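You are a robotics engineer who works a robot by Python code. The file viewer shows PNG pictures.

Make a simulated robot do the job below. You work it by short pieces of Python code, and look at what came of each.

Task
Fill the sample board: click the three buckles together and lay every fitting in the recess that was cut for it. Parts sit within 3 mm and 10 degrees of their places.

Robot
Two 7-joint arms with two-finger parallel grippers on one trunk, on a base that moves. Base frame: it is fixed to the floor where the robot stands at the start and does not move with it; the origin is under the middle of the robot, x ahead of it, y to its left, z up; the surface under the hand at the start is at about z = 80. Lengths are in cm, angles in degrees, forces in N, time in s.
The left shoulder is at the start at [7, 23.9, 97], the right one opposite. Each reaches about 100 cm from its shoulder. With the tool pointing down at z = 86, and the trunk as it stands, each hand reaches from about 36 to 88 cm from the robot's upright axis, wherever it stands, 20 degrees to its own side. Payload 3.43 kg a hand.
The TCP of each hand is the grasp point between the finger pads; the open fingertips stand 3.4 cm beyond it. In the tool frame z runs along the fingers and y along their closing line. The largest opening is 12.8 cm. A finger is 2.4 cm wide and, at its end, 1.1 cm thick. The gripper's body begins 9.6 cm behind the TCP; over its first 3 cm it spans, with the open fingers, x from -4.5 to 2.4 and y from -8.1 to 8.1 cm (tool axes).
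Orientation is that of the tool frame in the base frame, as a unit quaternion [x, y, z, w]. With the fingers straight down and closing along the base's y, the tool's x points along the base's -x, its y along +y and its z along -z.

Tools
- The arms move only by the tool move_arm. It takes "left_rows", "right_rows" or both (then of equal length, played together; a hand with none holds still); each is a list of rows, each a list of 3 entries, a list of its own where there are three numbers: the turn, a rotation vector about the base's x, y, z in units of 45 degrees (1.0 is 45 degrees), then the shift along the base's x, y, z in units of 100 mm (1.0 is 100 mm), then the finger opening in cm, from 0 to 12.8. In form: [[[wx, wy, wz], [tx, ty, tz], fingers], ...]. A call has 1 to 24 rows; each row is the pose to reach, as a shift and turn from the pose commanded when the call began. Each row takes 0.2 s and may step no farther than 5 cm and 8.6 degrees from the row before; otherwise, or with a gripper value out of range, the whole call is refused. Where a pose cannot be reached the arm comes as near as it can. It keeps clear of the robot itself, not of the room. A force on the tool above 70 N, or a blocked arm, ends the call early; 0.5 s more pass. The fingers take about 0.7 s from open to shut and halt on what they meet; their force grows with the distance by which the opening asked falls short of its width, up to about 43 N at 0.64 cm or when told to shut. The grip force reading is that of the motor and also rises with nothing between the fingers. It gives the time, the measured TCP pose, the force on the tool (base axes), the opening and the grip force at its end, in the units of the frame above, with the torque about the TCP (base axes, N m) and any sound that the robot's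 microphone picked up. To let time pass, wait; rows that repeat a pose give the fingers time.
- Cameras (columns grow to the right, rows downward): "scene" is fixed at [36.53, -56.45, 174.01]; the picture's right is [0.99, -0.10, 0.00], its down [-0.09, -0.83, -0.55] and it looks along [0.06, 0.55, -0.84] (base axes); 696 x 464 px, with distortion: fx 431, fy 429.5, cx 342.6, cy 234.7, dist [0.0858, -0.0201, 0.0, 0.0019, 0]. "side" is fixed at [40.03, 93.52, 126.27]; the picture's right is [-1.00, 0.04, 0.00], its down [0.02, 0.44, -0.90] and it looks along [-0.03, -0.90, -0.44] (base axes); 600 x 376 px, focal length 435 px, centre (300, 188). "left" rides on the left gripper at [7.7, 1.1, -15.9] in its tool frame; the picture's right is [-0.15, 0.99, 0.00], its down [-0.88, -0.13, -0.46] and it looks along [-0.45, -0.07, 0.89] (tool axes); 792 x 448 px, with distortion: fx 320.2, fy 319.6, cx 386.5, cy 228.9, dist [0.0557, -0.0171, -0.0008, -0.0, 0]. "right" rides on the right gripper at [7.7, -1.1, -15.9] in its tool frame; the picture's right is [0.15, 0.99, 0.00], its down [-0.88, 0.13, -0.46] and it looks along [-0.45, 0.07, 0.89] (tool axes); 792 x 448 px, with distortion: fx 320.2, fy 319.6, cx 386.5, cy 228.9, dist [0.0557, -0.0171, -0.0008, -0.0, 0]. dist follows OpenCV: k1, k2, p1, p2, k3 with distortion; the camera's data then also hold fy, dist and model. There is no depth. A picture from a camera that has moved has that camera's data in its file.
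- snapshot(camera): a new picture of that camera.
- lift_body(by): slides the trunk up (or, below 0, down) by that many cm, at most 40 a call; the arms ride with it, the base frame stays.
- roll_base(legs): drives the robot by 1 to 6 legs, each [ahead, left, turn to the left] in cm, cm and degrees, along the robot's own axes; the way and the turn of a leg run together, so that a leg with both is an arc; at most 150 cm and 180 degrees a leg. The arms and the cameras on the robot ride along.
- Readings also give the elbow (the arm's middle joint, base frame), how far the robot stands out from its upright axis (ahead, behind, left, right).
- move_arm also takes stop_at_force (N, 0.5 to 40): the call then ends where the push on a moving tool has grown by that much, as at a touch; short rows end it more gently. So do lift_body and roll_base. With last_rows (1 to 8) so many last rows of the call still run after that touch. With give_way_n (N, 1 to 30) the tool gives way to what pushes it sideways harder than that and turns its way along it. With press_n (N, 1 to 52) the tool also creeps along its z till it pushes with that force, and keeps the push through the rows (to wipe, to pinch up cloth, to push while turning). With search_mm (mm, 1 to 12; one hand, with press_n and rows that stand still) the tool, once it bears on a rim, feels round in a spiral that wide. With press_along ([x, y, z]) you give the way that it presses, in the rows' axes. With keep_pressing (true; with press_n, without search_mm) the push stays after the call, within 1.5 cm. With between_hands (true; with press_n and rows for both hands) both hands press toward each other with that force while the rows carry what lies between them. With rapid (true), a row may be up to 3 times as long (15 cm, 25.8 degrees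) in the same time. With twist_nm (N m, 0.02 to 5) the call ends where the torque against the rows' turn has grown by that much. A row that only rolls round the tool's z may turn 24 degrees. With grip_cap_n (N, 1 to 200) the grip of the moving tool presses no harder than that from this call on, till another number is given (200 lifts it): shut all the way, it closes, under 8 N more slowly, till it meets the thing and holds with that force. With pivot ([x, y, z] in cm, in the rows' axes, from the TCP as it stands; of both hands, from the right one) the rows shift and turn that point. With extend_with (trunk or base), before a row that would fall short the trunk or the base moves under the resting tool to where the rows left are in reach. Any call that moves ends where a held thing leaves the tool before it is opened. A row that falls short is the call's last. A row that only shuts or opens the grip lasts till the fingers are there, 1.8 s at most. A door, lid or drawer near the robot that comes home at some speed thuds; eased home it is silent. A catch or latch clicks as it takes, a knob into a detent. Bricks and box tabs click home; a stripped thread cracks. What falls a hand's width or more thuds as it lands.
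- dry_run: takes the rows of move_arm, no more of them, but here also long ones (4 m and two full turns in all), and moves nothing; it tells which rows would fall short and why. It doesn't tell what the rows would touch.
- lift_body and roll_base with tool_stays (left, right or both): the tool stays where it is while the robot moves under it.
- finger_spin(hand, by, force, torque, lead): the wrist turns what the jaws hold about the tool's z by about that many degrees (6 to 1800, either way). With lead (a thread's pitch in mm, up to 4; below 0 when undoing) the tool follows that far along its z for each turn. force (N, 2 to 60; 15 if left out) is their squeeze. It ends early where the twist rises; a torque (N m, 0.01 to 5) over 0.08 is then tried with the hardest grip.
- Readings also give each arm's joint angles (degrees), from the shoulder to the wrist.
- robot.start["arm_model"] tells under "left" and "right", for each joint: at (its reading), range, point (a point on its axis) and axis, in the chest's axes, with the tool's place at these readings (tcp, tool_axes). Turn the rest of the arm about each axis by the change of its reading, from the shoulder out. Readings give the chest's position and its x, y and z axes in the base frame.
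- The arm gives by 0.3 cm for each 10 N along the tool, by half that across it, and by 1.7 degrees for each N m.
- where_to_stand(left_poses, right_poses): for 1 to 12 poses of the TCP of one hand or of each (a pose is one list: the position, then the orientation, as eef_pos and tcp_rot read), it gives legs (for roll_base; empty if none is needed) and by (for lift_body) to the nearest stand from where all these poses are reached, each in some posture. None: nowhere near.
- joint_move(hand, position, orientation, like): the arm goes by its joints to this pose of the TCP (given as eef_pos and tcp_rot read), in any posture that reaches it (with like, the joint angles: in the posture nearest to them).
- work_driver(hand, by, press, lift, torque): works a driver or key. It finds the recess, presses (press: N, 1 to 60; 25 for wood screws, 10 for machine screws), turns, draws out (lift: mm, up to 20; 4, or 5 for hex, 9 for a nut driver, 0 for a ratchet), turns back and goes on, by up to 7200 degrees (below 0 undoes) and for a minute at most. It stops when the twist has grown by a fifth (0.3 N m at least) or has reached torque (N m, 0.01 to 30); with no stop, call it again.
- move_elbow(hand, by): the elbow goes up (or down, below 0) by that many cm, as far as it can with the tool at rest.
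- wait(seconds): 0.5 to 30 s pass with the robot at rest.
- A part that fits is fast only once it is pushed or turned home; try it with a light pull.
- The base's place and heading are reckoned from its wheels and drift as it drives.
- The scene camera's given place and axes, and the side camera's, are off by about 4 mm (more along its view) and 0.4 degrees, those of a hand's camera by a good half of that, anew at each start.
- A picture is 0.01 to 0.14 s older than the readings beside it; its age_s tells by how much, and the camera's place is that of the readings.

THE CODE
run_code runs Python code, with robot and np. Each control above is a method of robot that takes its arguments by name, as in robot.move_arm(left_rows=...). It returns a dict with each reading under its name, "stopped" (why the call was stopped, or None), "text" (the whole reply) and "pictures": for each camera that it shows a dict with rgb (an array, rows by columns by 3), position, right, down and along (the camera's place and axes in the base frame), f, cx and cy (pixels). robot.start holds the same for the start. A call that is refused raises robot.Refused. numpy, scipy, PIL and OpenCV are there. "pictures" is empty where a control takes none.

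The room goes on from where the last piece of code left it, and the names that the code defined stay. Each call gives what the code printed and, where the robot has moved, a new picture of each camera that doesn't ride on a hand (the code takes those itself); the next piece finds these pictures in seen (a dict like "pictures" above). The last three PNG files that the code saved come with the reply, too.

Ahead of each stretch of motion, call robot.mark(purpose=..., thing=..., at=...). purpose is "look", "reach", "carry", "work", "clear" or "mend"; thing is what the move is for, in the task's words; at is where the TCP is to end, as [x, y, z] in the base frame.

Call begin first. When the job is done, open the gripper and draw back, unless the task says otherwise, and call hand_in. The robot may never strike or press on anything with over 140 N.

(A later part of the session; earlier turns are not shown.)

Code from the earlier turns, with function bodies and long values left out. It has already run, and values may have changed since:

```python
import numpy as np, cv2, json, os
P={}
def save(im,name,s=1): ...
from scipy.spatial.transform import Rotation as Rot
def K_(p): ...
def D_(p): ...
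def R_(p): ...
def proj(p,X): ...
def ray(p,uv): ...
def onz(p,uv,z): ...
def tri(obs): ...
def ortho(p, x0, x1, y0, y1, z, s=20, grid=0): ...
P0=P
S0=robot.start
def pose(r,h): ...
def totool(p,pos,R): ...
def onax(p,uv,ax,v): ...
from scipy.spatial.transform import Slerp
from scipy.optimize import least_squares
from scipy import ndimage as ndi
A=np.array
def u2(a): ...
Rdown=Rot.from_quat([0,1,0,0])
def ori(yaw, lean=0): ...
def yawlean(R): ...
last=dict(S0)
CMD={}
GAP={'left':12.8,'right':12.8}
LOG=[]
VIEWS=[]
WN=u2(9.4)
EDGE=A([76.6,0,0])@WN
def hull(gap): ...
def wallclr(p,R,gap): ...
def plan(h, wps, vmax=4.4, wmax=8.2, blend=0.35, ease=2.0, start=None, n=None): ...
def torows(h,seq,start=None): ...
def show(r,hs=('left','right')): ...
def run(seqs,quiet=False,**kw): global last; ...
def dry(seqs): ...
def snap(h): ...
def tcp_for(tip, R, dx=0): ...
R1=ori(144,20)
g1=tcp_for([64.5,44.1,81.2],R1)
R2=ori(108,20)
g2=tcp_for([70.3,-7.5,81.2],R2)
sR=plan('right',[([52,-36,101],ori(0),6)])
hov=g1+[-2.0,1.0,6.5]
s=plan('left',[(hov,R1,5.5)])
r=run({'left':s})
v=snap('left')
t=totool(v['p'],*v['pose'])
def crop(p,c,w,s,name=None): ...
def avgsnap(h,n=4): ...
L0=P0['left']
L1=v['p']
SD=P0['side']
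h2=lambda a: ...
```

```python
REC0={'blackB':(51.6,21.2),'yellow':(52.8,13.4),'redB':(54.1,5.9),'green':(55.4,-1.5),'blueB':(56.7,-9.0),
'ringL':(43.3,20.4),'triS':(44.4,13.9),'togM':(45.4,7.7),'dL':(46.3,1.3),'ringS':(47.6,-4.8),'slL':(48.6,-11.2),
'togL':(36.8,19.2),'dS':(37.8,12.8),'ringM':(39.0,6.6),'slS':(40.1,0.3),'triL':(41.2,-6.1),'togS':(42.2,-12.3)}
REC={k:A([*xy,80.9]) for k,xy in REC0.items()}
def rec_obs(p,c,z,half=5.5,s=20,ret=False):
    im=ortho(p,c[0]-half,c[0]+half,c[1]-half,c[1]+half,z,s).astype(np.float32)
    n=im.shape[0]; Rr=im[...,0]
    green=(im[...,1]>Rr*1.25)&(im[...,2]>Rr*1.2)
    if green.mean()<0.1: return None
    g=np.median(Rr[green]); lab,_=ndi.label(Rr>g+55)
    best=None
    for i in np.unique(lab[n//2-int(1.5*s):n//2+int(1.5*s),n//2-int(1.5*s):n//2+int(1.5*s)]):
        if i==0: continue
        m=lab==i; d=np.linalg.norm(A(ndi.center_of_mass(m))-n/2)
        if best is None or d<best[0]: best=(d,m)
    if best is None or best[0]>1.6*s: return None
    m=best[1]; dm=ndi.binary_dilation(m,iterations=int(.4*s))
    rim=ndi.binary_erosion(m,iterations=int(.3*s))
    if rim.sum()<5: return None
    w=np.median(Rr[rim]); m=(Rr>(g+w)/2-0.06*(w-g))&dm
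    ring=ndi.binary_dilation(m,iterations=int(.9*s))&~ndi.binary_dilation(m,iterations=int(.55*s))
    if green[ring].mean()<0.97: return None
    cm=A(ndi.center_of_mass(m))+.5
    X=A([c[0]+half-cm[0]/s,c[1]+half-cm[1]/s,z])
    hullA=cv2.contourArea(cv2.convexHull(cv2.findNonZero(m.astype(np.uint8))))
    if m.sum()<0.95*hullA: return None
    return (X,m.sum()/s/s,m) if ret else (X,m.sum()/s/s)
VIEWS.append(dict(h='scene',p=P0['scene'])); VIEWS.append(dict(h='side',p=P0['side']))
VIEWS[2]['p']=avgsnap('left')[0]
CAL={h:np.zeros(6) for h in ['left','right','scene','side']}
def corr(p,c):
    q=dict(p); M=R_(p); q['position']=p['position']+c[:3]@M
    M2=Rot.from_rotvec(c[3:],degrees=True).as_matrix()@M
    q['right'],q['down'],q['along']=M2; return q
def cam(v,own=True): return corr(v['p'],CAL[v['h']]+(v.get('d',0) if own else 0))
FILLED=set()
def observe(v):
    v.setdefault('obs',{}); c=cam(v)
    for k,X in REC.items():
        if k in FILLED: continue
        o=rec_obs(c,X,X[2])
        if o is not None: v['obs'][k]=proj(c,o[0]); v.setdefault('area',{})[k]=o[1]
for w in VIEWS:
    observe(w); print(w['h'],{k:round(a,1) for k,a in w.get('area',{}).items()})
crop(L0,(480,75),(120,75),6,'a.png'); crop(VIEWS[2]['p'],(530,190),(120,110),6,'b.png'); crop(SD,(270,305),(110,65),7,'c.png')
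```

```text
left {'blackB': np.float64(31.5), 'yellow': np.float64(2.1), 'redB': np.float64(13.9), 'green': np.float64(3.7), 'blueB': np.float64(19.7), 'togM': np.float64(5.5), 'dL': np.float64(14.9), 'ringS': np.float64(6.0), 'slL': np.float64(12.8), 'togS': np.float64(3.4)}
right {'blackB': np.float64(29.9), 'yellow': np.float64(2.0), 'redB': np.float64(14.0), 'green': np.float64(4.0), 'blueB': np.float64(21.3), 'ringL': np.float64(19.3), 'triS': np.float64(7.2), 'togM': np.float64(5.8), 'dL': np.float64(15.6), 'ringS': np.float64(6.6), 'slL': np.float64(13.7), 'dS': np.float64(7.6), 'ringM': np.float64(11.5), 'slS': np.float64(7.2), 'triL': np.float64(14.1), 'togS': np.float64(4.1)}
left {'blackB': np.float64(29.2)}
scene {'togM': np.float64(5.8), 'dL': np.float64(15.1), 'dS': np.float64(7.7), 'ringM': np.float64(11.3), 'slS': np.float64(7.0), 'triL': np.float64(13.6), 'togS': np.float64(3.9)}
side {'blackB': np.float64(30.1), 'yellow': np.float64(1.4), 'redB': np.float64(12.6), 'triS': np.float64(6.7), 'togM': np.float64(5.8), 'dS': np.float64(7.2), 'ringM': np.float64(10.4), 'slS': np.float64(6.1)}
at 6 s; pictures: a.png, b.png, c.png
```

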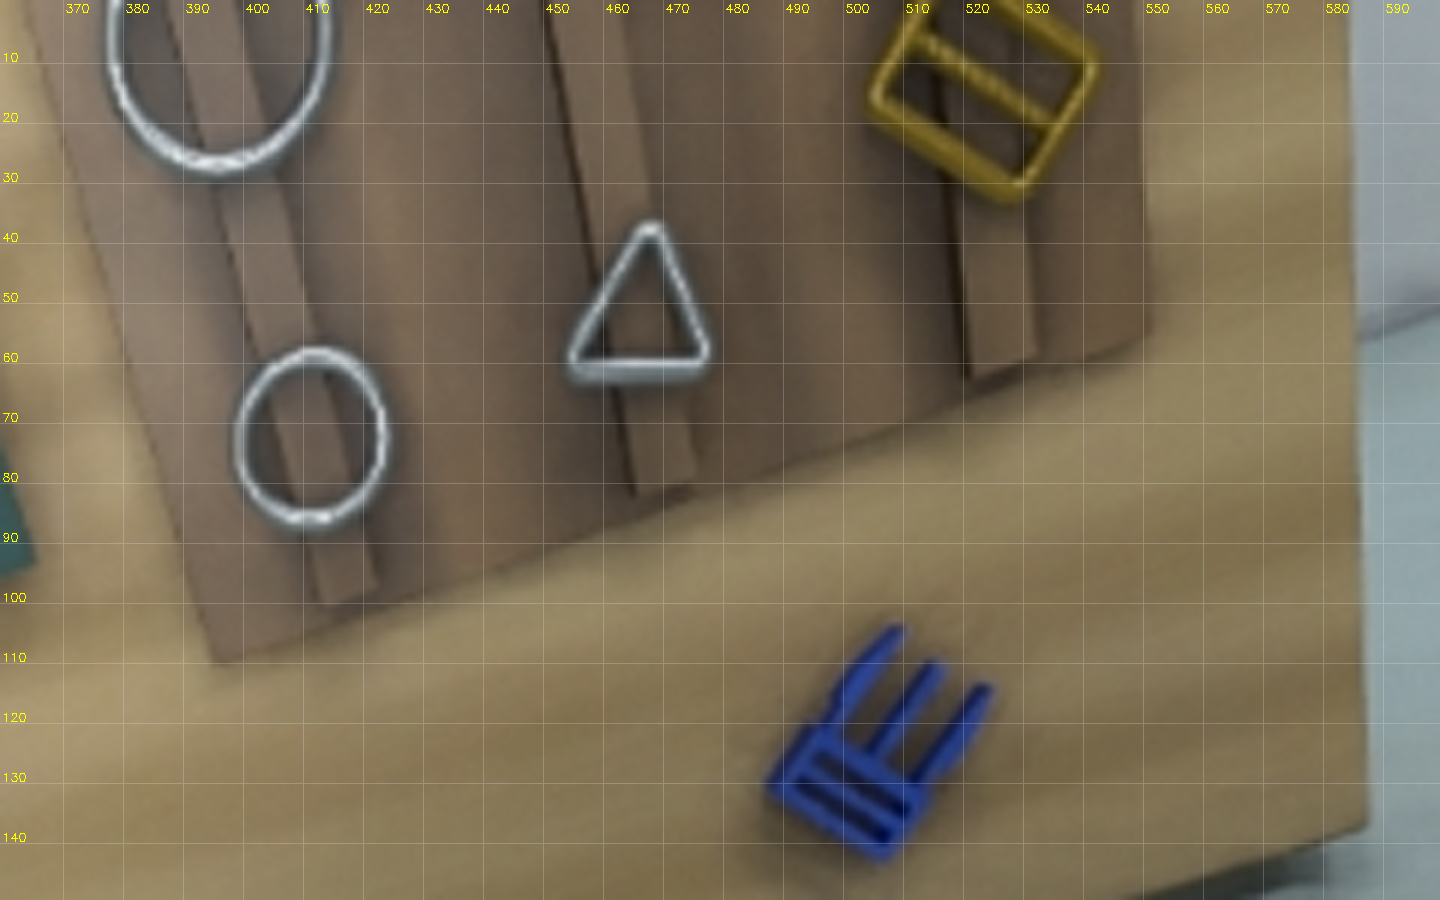

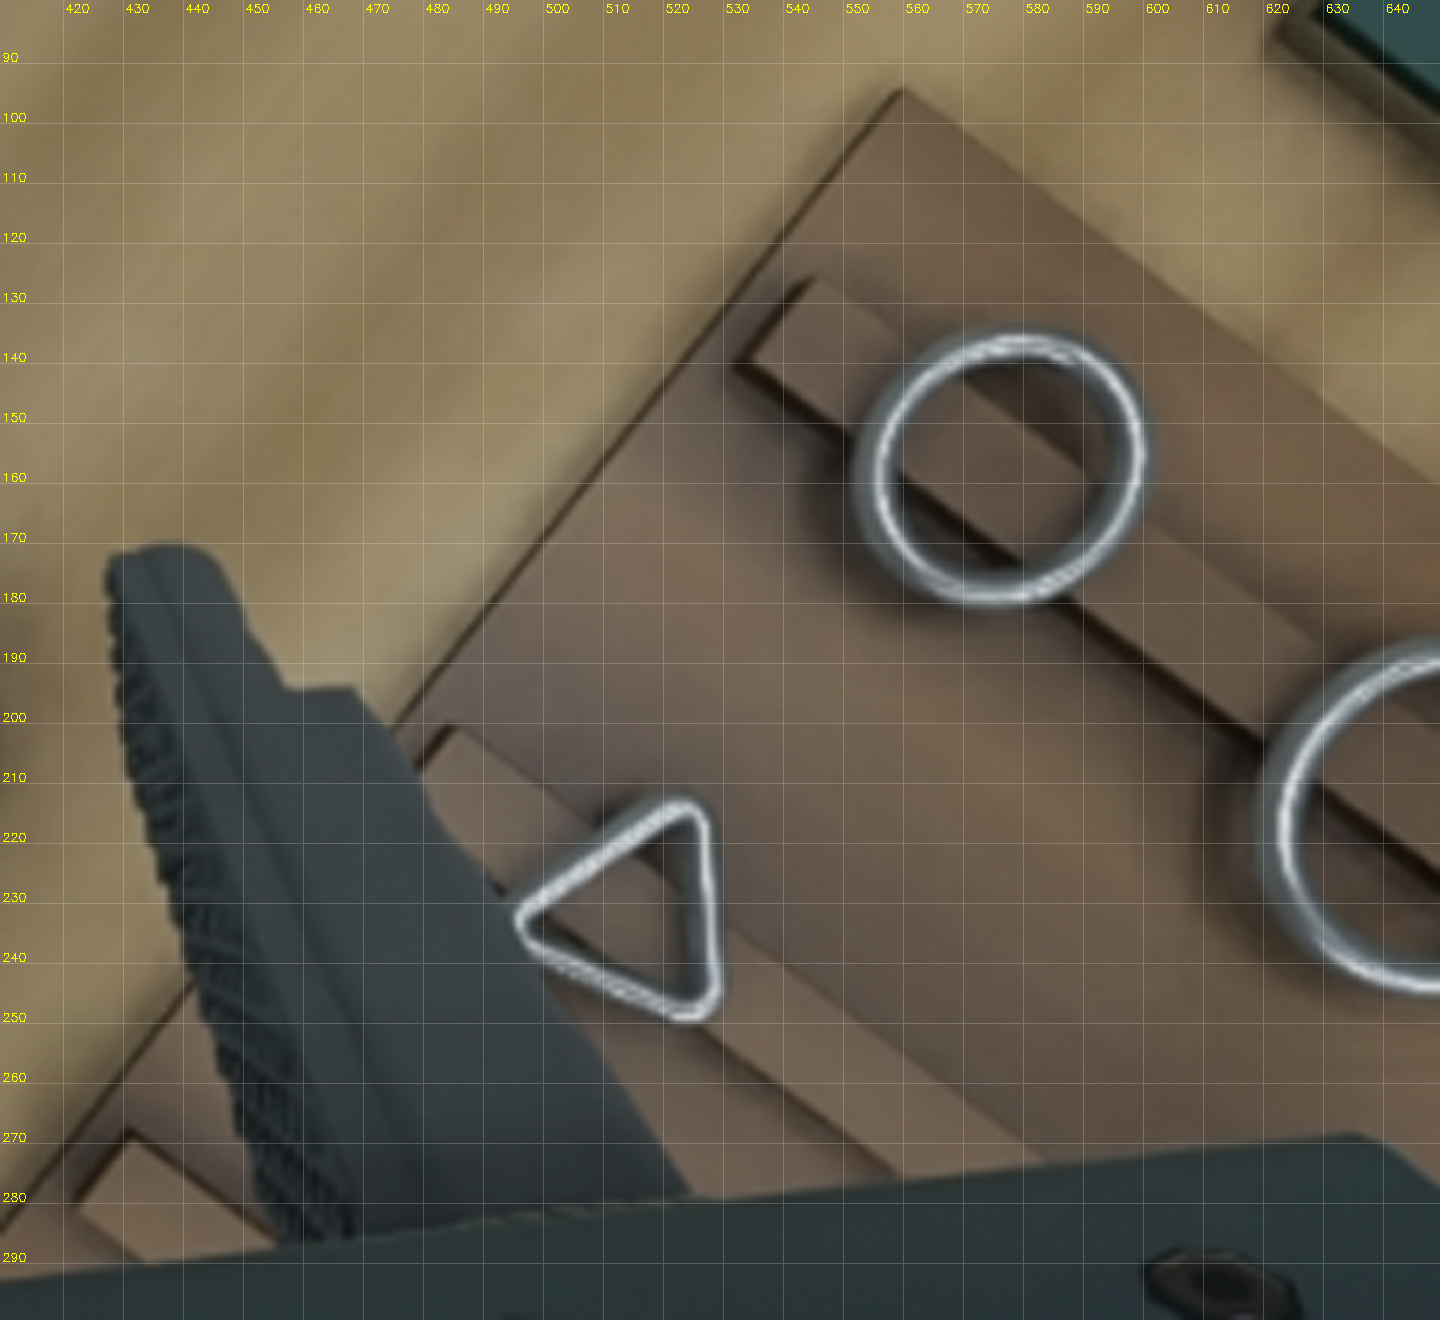

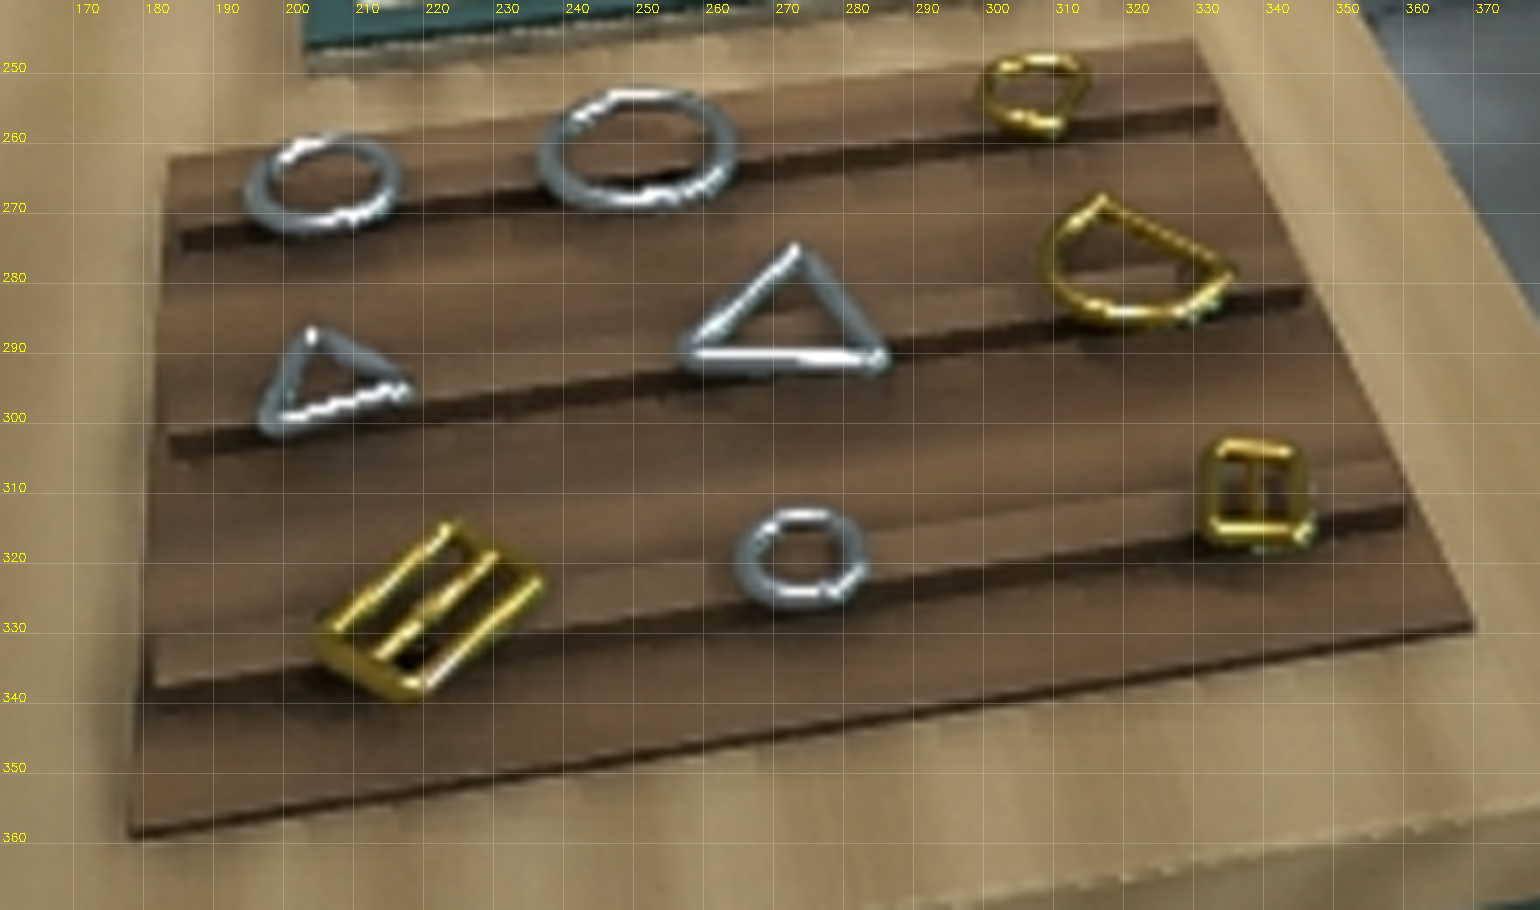

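```python
VIEWS[0]['obs'].update(trayA=A([394.7,110.3]),trayB=A([551.5,56]),tabA=A([587.7,137]),brdA=A([365.5,93.7]),pringM=A([410.8,72.7]),r3a=A([521.5,62.3]),r3b=A([532,59]),r1a=A([413.5,100.3]),r1b=A([422.3,97.5]),brdB=h2([261,346]),tabB=h2([98,598]))
VIEWS[2]['obs'].update(trayA=A([559.8,94.5]),brdA=A([628.3,80.5]),pringM=A([576,157.7]),r1a=A([544.7,125.5]),r1b=A([535,139]),r3a=A([431,269.2]),r3b=A([422.5,280.7]),tabA=A([260.3,252.8]),pringL=h2([1306,432]))
VIEWS[4]['obs'].update(trayA=A([183.7,262]),trayB=A([177.7,358.3]),trayC=A([370,328.3]),trayD=A([330.5,245.3]),pringM=A([205.7,265.7]),pringL=A([250.7,261]),r3b=A([181.5,337.7]),brdA=A([203.2,246]),brdB=(A([507,414])-.75)/2.5,tabB=(A([377,338])-.75)/2.5,tabC=(A([1039,873])-.75)/2.5)
VIEWS[1]['obs'].update(brdA=h2([1343,435]),brdB=h2([815,446]),pringM=h2([1451,430]),pringL=h2([1507,325]),trayA=h2([1365,470]),trayD=h2([1551,59]))
h24=lambda a:(A(a)-.7)/2.4
VIEWS[3]['obs'].update(tabA=h24([948,235]),tabB=h24([1348,974]),tabC=h24([625,295]),trayB=h24([868,271]),trayC=h24([666,306]),trayD=h24([703,432]),pringM=h24([880,366]),pringL=h24([819,378]))
GRP={'tray':'tray','tab':'tab','brd':'brd','r1':'rail','r3':'rail'}
def grp(k):
    if k in REC0: return 'rec'
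    for a,b in GRP.items():
        if k.startswith(a): return b
    return k
PTS={}; ZG={}; ZPRIOR={}
def BA(vs=None,sv=(0.04,0.05),verbose=True):
    vs=[w for w in (vs or VIEWS) if w.get('obs')]
    keys=[k for k in sorted({k for w in vs for k in w['obs']}) if sum(k in w['obs'] for w in vs)>=2 or k in REC0]
    for k in keys:
        if k not in PTS: PTS[k]=REC[k].copy() if k in REC else tri([(cam(w),w['obs'][k]) for w in vs if k in w['obs']])[0]
    gs=sorted({grp(k) for k in keys}); hs=list(CAL); hv=[w for w in vs if w['h'] in('left','right')]
    x0=np.r_[np.concatenate([CAL[h] for h in hs]),np.concatenate([PTS[k][:2] for k in keys]),[np.mean([PTS[k][2] for k in keys if grp(k)==g]) for g in gs],np.concatenate([w.get('d',np.zeros(6)) for w in hv])]
    n1=24;n2=n1+2*len(keys);n3=n2+len(gs); gi=A([gs.index(grp(k)) for k in keys])
    info=[]
    for w in vs:
        ks=[k for k in keys if k in w['obs']]
        sg=A([({'left':.2,'right':.3,'scene':.3,'side':.45}[w['h']] if k in REC0 else .6) for k in ks])
        info.append((w,[keys.index(k) for k in ks],A([w['obs'][k] for k in ks]).reshape(-1,2),sg,[i for i,u in enumerate(hv) if u is w]))
    def res(x,parts=False):
        X=np.c_[x[n1:n2].reshape(-1,2),x[n2:n3][gi]]; out=[]
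        for w,idx,uv,sg,j in info:
            c=x[6*hs.index(w['h']):][:6]+(x[n3+6*j[0]:][:6] if j else 0)
            e=proj(corr(w['p'],c),X[idx])-uv
            out.append(e if parts else (e/sg[:,None]).ravel())
        if parts: return out
        for i,h in enumerate(hs): out.append(x[6*i:6*i+6]/(np.r_[[.2]*3,[.25]*3] if i<2 else np.r_[.4,.4,.8,[.4]*3]))
        out.append((x[n3:].reshape(-1,6)/np.r_[[sv[0]]*3,[sv[1]]*3]).ravel())
        out.append(A([(x[n2+gs.index(g)]-z)/s for g,(z,s) in ZPRIOR.items() if g in gs]))
        return np.concatenate(out)
    o=least_squares(res,x0,loss='soft_l1',f_scale=2.0); x=o.x
    for i,h in enumerate(hs): CAL[h]=x[6*i:6*i+6]
    for i,k in enumerate(keys):
        PTS[k]=np.r_[x[n1+2*i:n1+2*i+2],x[n2+gi[i]]]
        if k in REC: REC[k]=PTS[k].copy()
    for i,w in enumerate(hv): w['d']=x[n3+6*i:n3+6*i+6]
    sd=np.sqrt(np.diag(np.linalg.pinv(o.jac.T@o.jac)))
    for i,g in enumerate(gs): ZG[g]=x[n2+i]
    if verbose:
        for i,h in enumerate(hs): print(h,np.round(CAL[h],2),'+-',np.round(sd[6*i:6*i+6],2))
        print({g:(round(float(x[n2+i]),2),round(float(sd[n2+i]),2)) for i,g in enumerate(gs)})
        for (w,idx,uv,sg,j),e in zip(info,res(x,True)):
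            print(w['h'],len(idx),'rms %.2f'%np.sqrt((e**2).mean()),np.round(w.get('d',0),2),{keys[i]:np.round(ee,1).tolist() for i,ee in zip(idx,e) if np.abs(ee).max()>1.2})
BA()
for w in VIEWS: observe(w)
BA()
```

```text
left [ 0.12  0.15  0.08 -0.01  0.03  0.09] +- [0.08 0.11 0.16 0.14 0.1  0.13]
right [-0.17 -0.05 -0.22 -0.15  0.22 -0.12] +- [0.16 0.15 0.17 0.18 0.14 0.14]
scene [ 0.49  0.16  0.4  -0.2  -0.44 -0.09] +- [0.36 0.29 0.39 0.15 0.18 0.17]
side [-0.2   0.22  0.17  0.26  0.04 -0.08] +- [0.22 0.23 0.26 0.13 0.15 0.17]
{'brd': (80.86, 0.21), 'pringL': (81.4, 0.21), 'pringM': (81.32, 0.21), 'rail': (80.93, 0.21), 'rec': (80.77, 0.2), 'tab': (79.71, 0.23), 'tray': (80.15, 0.21)}
left 21 rms 0.28 [ 0.   -0.    0.02 -0.01 -0.   -0.  ] {}
right 22 rms 0.21 [-0.01 -0.   -0.01 -0.01  0.01 -0.  ] {}
left 10 rms 0.27 [ 0.    0.01 -0.01  0.01  0.01  0.  ] {}
scene 15 rms 0.30 0 {}
side 19 rms 0.23 0 {}
left [ 0.11  0.16  0.08 -0.03  0.01  0.08] +- [0.08 0.11 0.16 0.14 0.1  0.13]
right [-0.16 -0.03 -0.23 -0.17  0.23 -0.12] +- [0.16 0.15 0.17 0.18 0.14 0.14]
scene [ 0.4   0.26  0.57 -0.25 -0.48 -0.04] +- [0.35 0.3  0.39 0.15 0.17 0.17]
side [-0.2   0.21  0.16  0.27  0.03 -0.07] +- [0.22 0.23 0.26 0.13 0.14 0.17]
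{'brd': (80.86, 0.21), 'pringL': (81.4, 0.21), 'pringM': (81.32, 0.21), 'rail': (80.93, 0.21), 'rec': (80.77, 0.2), 'tab': (79.74, 0.23), 'tray': (80.15, 0.21)}
left 21 rms 0.28 [ 0.   -0.    0.02 -0.01 -0.01 -0.  ] {}
right 22 rms 0.21 [-0.01 -0.   -0.01 -0.01  0.01 -0.  ] {}
left 10 rms 0.27 [ 0.    0.01 -0.01  0.01  0.01  0.01] {}
scene 16 rms 0.70 0 {'redB': [-3.6, -0.4]}
side 19 rms 0.22 0 {}
at 6 s; pictures: none, as the robot has not moved
```

```python
del VIEWS[3]['obs']['redB']; BA(verbose=False)
def orth2(p,c,ang,hu,hv,s=100,grid=1,rgb=None):
    # picture up = direction ang (u), picture left = ang+90 (v)
    U=u2(ang);V=u2(ang+90)
    us=hu-(np.arange(int(2*hu*s))+.5)/s; vs=hv-(np.arange(int(2*hv*s))+.5)/s
    X=A(c,float)+us[:,None,None]*U+vs[None,:,None]*V
    uv=proj(p,X).astype(np.float32)
    im=cv2.remap(p['rgb'] if rgb is None else rgb,uv[...,0],uv[...,1],cv2.INTER_CUBIC)
    if grid:
        ov=im.copy()
        for a in np.arange(-int(hu/grid),int(hu/grid)+1)*grid:
            r=int((hu-a)*s); cv2.line(ov,(0,r),(9999,r),(255,255,255) if a else (255,0,0),1)
        for a in np.arange(-int(hv/grid),int(hv/grid)+1)*grid:
            r=int((hv-a)*s); cv2.line(ov,(r,0),(r,9999),(255,255,255) if a else (255,0,0),1)
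        im=cv2.addWeighted(im,.7,ov,.3,0)
    return im
def bright(im,g=0.6): return (255*(im/255.)**g).astype(np.uint8)
v=VIEWS[2]; c=cam(v)
a=orth2(c,[64.1,44.5,80.85],143,4,3,100); b=orth2(cam(VIEWS[0]),[64.1,44.5,80.85],143,4,3,100); d=orth2(cam(VIEWS[4]),[64.1,44.5,80.85],143,4,3,100)
save(bright(np.hstack([a,b,d])),'a.png')
```

```text
at 6 s; pictures: a.png
```

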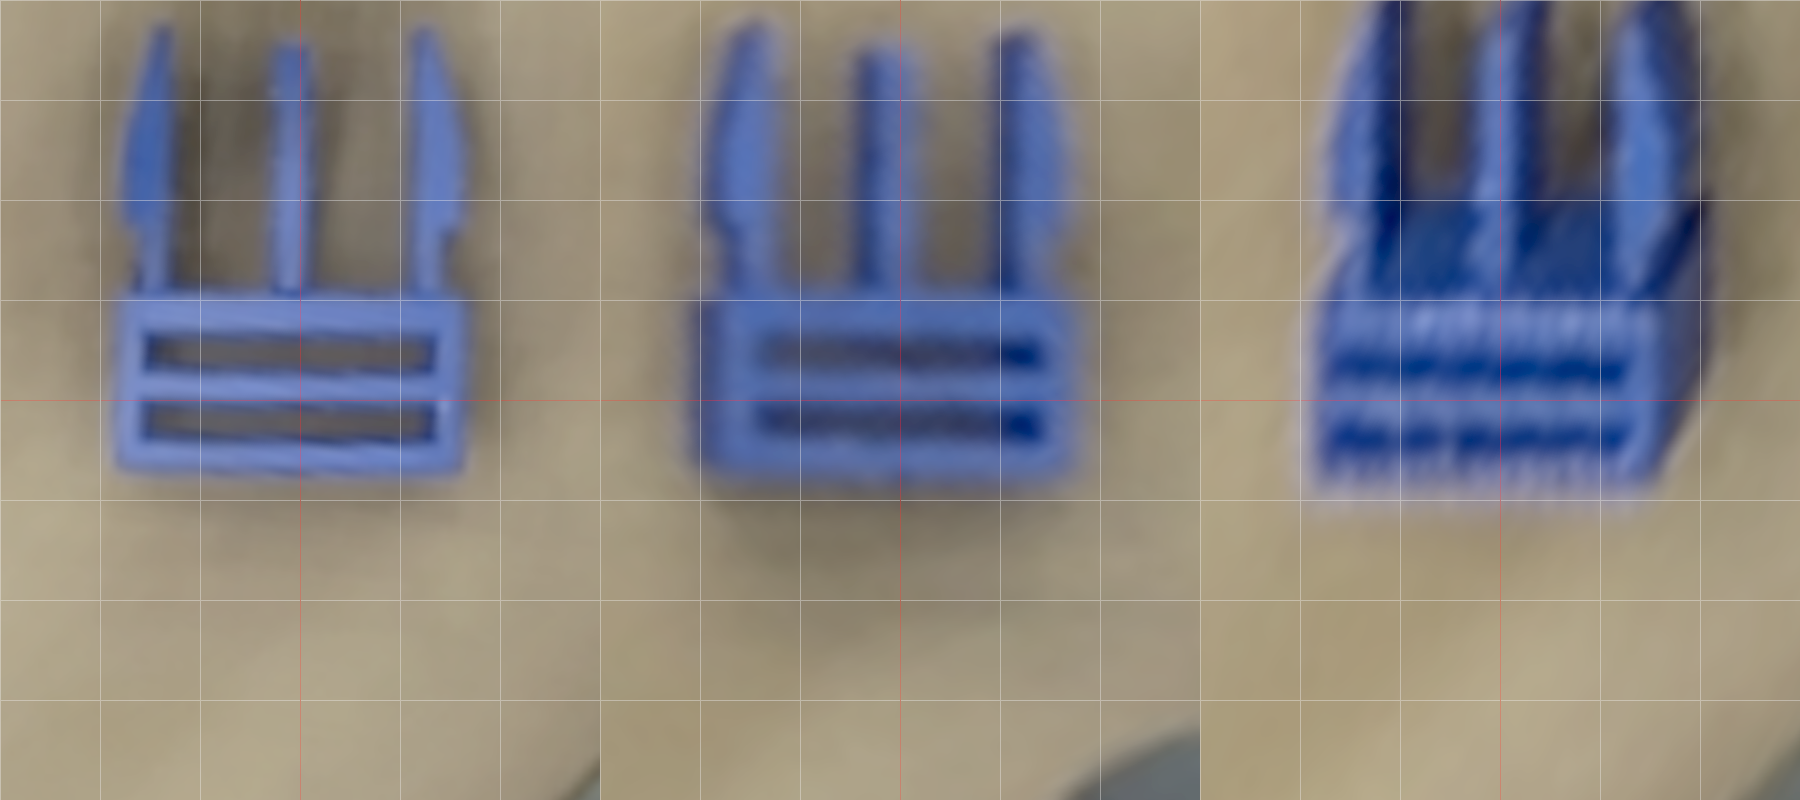

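```python
def low2tcp(xy,zlow,R):
    # TCP so that the fingertip's middle is over xy and its lowest corner at zlow
    return tcp_for([xy[0],xy[1],zlow+1.2*abs(R.apply([1,0,0])[2])],R)
def lowz(p,R): return (p+R.apply([0,0,3.4]))[2]-1.2*abs(R.apply([1,0,0])[2])
def lin(h,p1,n,R=None,g=None):
    p0,R0=CMD[h]; R=R or R0; g=GAP[h] if g is None else g; sl=Slerp([0,1],Rot.concatenate([R0,R]))
    return [(p0+(A(p1)-p0)*k/n,sl(k/n),GAP[h]+(g-GAP[h])*k/n) for k in range(1,n+1)]
def look(h,n=4):
    p=avgsnap(h,n)[0]
    v=dict(h=h,p=p,pose=pose(last,h),cmd=CMD[h],gap=last[h+'_finger_gap']); VIEWS.append(v); return v
Rb=ori(142.6,20); xyb=A([64.1,44.5,0])-0.13*u2(143)+0.08*u2(233)
gb=low2tcp(xyb,80.7,Rb)
r=run({'left':plan('left',[(gb+[-.3,.2,2.5],Rb,5.2),(gb,Rb,5.0)],vmax=2.2)})
v=look('left')
t=totool(v['p'],*v['pose']); print([np.round(t[k],4) for k in ['position','right','down','along']])
t=totool(v['p'],*v['cmd']); print([np.round(t[k],4) for k in ['position','right','down','along']])
save(bright(orth2(cam(v),[64.1,44.5,80.85],143,4.5,4.5,100)),'a.png'); save(v['p']['rgb'],'b.png',2)
print(lowz(*pose(last,'left')))
```

```text
left t 7.1 p [62.91 44.95 84.46] ylr [142.6  19.9   0.3] err [-0.32 -0.11  0.15] F [0.5, 0.8, 0.2] gap 4.99 0.0 q [124.5, 65.5, -121.8, 95.5, -72.2, 69.2, -12.3]
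  stopped: None | ["left joints allow a turn about the tool's z of: [160.0, -190.0]"]
[array([  7.7575,   1.0413, -15.8288]), array([-1.465e-01,  9.892e-01,  7.000e-04]), array([-0.8809, -0.1301, -0.4553]), array([-0.4502, -0.0674,  0.8904])]
[array([  7.6578,   1.2387, -16.0324]), array([-0.1459,  0.9893, -0.0048]), array([-0.8803, -0.132 , -0.4558]), array([-0.4515, -0.0624,  0.8902])]
80.85462469433496
at 7 s; pictures: scene, side, a.png, b.png
```

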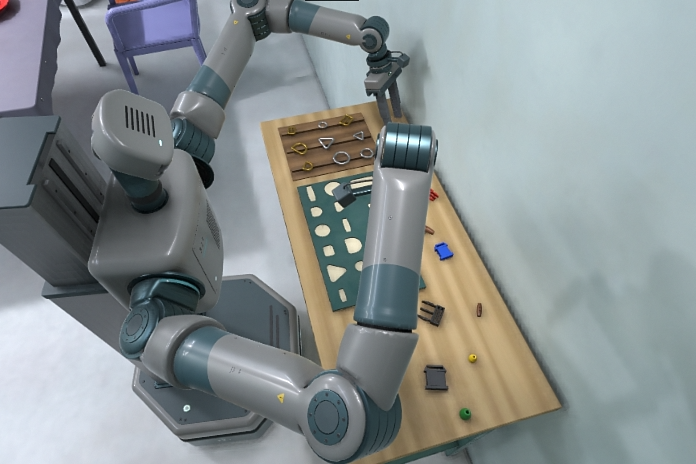

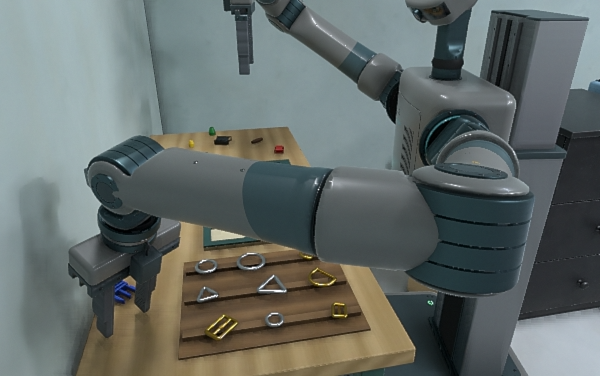

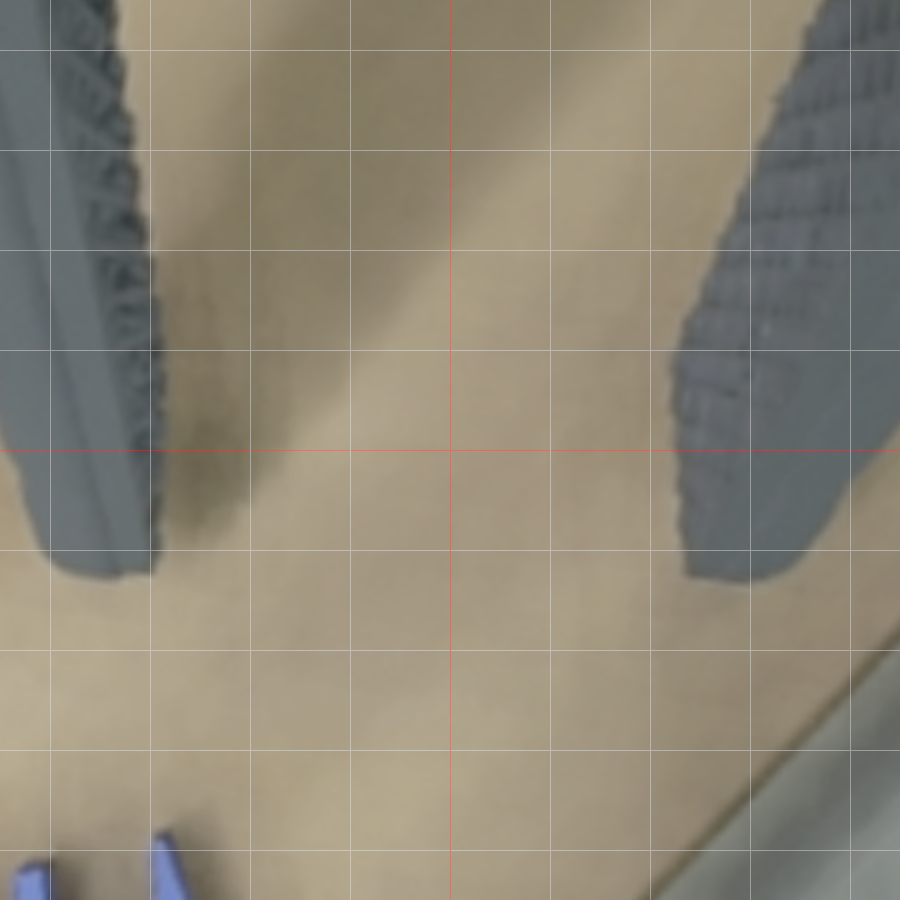

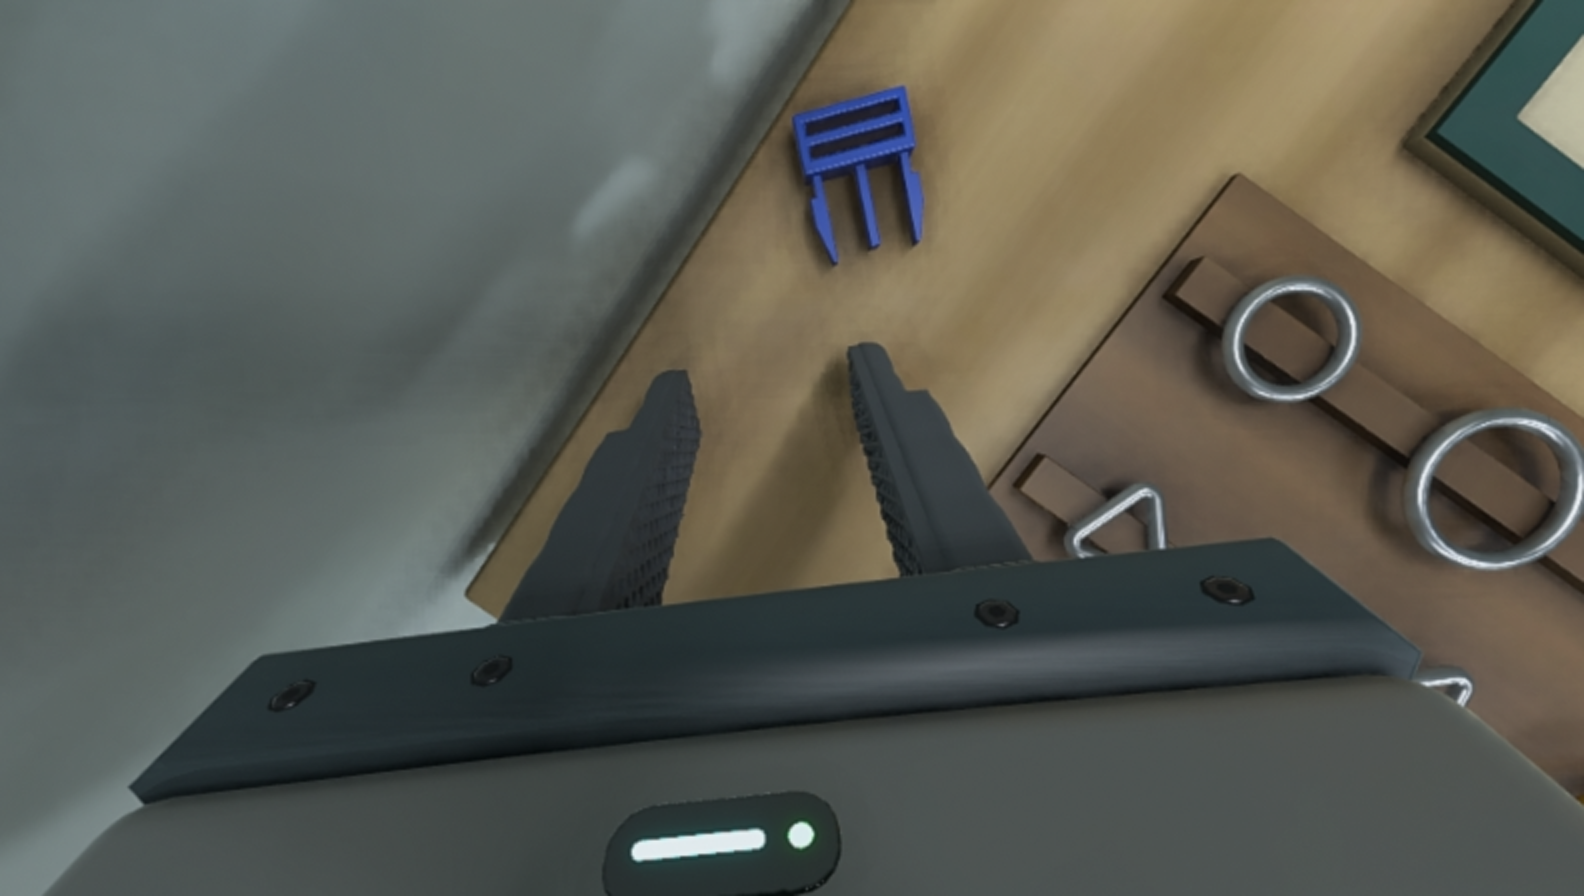

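```python
print(last['text'])
v['obs']=dict(trayA=h2([1239,175]),brdA=h2([1433,132]),pringM=h2([1292,340]),pringL=h2([1497,489]),r1a=h2([1204,258]),r1b=h2([1174,293]),tabA=h2([466,595]))
BA()
p2=avgsnap('left')[0]; print(np.abs(p2['rgb'].astype(int)-v['p']['rgb']).mean())
c=cam(v); cc=onz(c,h2([854,131]),80.95); print(cc)
sd=robot.snapshot(camera='side')['pictures']['side']
save(bright(np.hstack([orth2(c,cc,150,4.5,4,100),orth2(corr(p2,CAL['left']+v['d']),cc,150,4.5,4,100)])),'a.png')
print('edge',onz(c,h2([[850,3],[700,238],[560,452],[468,594]]),ZG['tab'])@WN,EDGE,cc@WN)
save(sd['rgb'],'b.png',2.5)
```

```text
time_s: 7.1
left_eef_pos: [62.91, 44.95, 84.46]
left_tcp_rot: [0.933, -0.316, 0.163, 0.058]
left_contact_force: [0.5, 0.8, 0.2]
left_ft_torque: [0.0, 0.04, -0.02]
left_finger_gap: 4.99
left_finger_force: 0.0
left_joint angles: [124.5, 65.5, -121.8, 95.5, -72.2, 69.2, -12.3]
left_elbow: [24.82, 61.68, 106.53]
right_eef_pos: [49.37, -16.88, 108.63]
right_tcp_rot: [0.0, 1.0, -0.002, 0.0]
right_contact_force: [-0.4, -0.3, 0.2]
right_ft_torque: [0.02, 0.0, -0.04]
right_finger_gap: 12.8
right_finger_force: 0.1
right_joint angles: [120.4, 33.6, -75.1, 98.2, -57.5, 115.3, -104.5]
right_elbow: [38.74, -45.18, 116.29]
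left joints allow a turn about the tool's z of: [160.0, -190.0]
trunk travel left (down, up): [-45.0, 49.0]
robot x, y, heading: [0.1, -0.17, 0.1]
stands out: [67.0, 29.9, 69.8, 52.8]
chest position: [0.35, 0.08, 96.86]
chest axes: [[1.0, 0.0, -0.0037], [0.0, 1.0, -0.0011], [0.0037, 0.0011, 1.0]]
left [ 0.03  0.11  0.05  0.03 -0.02  0.08] +- [0.08 0.1  0.15 0.14 0.1  0.13]
right [-0.18 -0.07 -0.22 -0.15  0.24 -0.1 ] +- [0.16 0.15 0.17 0.18 0.14 0.14]
scene [ 0.48  0.16  0.38 -0.17 -0.44 -0.09] +- [0.36 0.29 0.37 0.15 0.18 0.17]
side [-0.18  0.25  0.19  0.24  0.03 -0.07] +- [0.22 0.23 0.25 0.13 0.14 0.17]
{'brd': (80.86, 0.19), 'pringL': (81.36, 0.19), 'pringM': (81.31, 0.19), 'rail': (80.9, 0.2), 'rec': (80.76, 0.18), 'tab': (79.68, 0.22), 'tray': (80.12, 0.19)}
left 21 rms 0.29 [ 0.   -0.01  0.02 -0.01 -0.    0.  ] {}
right 22 rms 0.20 [-0.01 -0.   -0.01 -0.01  0.01 -0.  ] {}
left 10 rms 0.43 [ 0.06  0.02  0.    0.02 -0.03 -0.01] {}
scene 15 rms 0.31 0 {}
side 19 rms 0.21 0 {}
left 7 rms 0.27 [-0.06 -0.01 -0.02 -0.    0.03  0.01] {}
2.3952706003487254
[67.92563362 36.83225156 80.95      ]
edge [75.52550554 75.47888836 75.43841388 75.32600968] 75.57142757909385 73.02920212088422
at 7 s; pictures: a.png, b.png
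```

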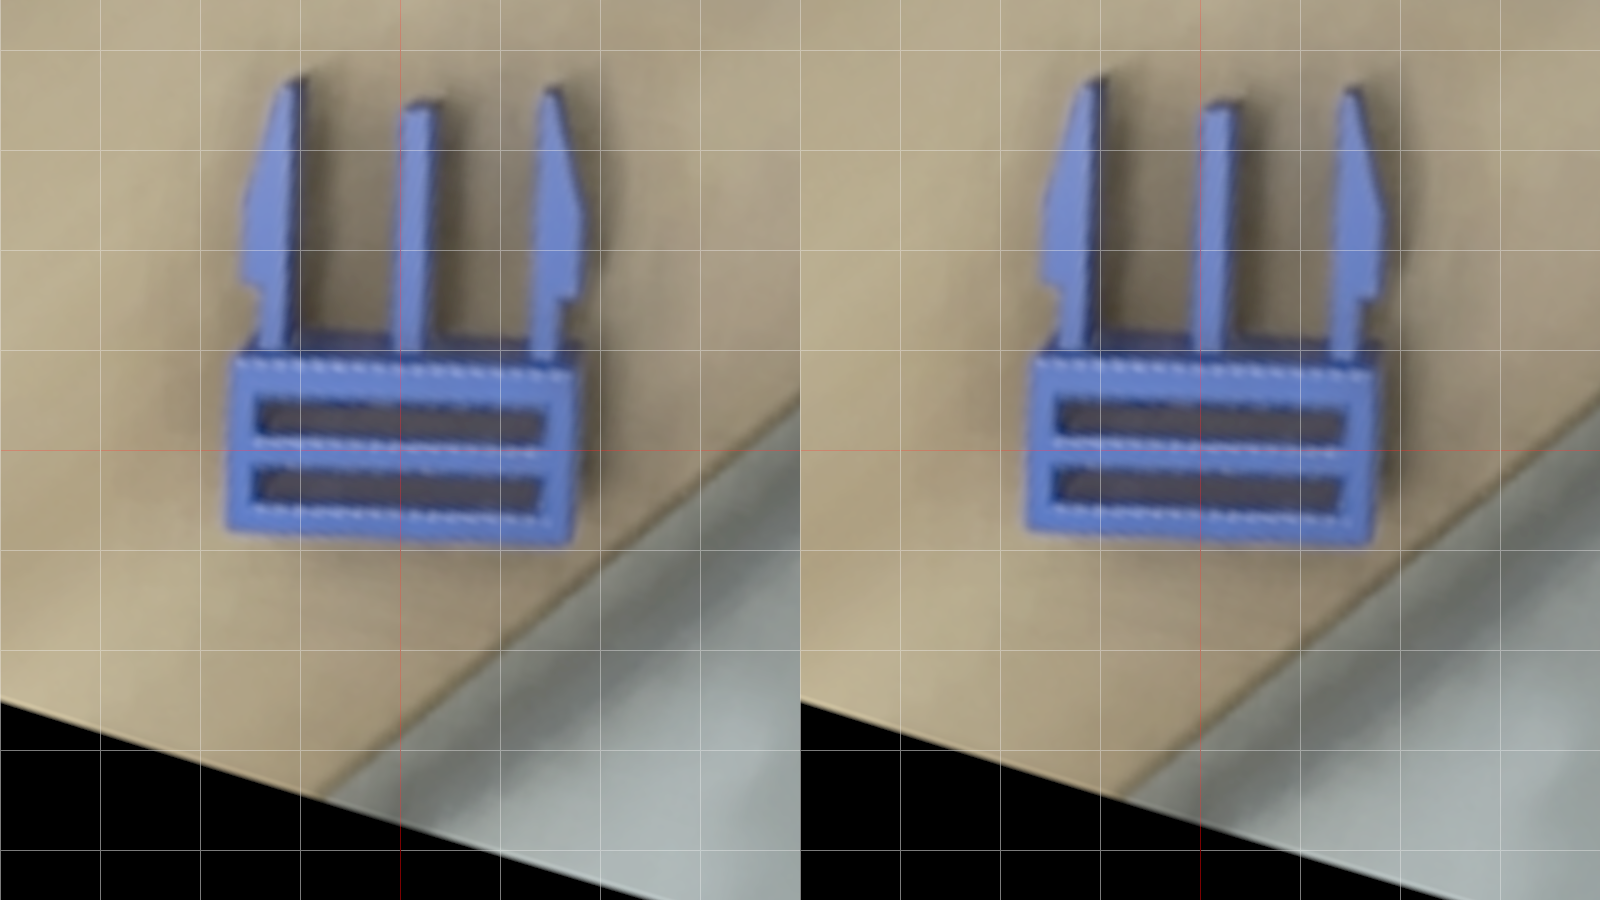

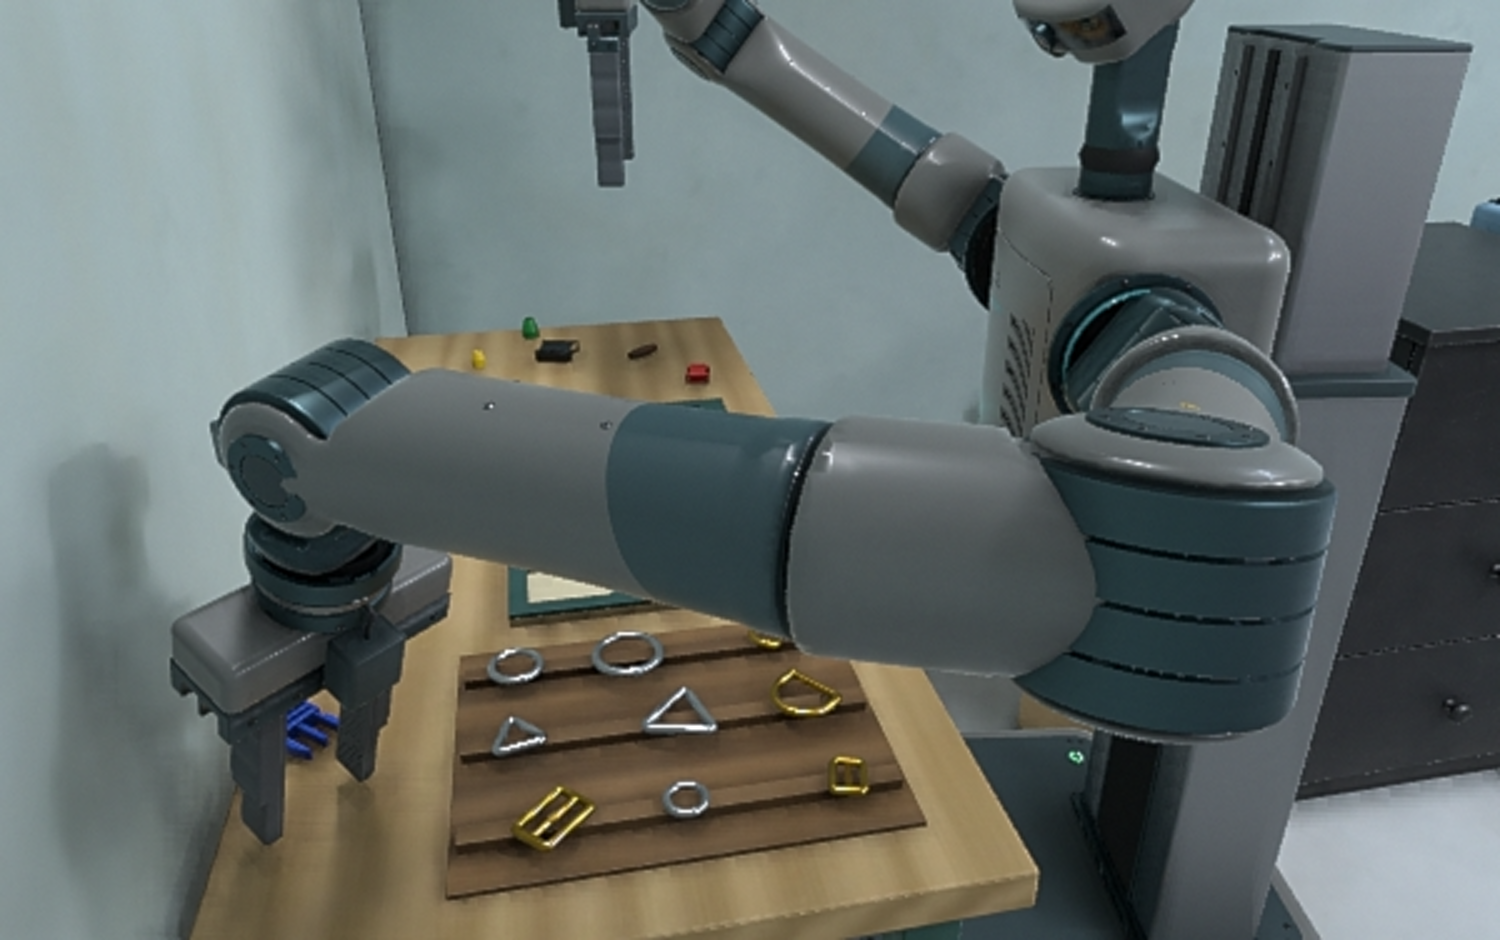

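```python
sdc=corr(sd,CAL['side']); rc=cam(VIEWS[1]); lc=cam(VIEWS[0]); sc=cam(VIEWS[3])
def vline(obs):
    M=[];b=[]
    for p,uvs in obs:
        for d in ray(p,uvs):
            n=A([-d[1],d[0]]);n/=np.linalg.norm(n);M.append(n);b.append(n@p['position'][:2])
    x=np.linalg.lstsq(A(M),A(b),rcond=None)[0]; return x,A(M)@x-b
x,e=vline([(sdc,(A([[359,5],[384,170],[407,330]])-.75)/2.5),(rc,h2([[3,608],[200,487],[378,380]]))]); print(x,e,x@WN[:2])
print('floor left',onz(lc,h2([[1177,112],[1350,57],[1525,1]]),0)@WN)
print('floor scene',onz(sc,A([[297,28],[313,67],[329,105]]),0)@WN)
print('edge',PTS['tabA']@WN,PTS['tabB']@WN,np.degrees(np.arctan2(*(PTS['tabA']-PTS['tabB'])[1::-1]))-90,np.degrees(np.arctan2(*(PTS['brdA']-PTS['brdB'])[1::-1]))-90)
def enh(im):
    im=im.astype(float); lo,hi=np.percentile(im,[2,98]); return np.clip((im-lo)/(hi-lo)*255,0,255).astype(np.uint8)
save(enh(crop(sd,(150,70),(40,70),7)),'a.png'); save(enh(crop(P0['right'],(100,245),(100,70),7)),'b.png')
```

```text
[ 91.92299699 -83.23995685] [-0.03008747  0.06288289 -0.03309575 -0.00152591  0.05810718 -0.05628992] 77.09342378808758
floor left [76.61382944 77.37468063 77.82109947]
floor scene [74.80077788 75.52132145 76.33736326]
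edge 75.38506519623743 75.82740335108583 9.65456518602997 9.361711945789807
at 7 s; pictures: a.png, b.png
```

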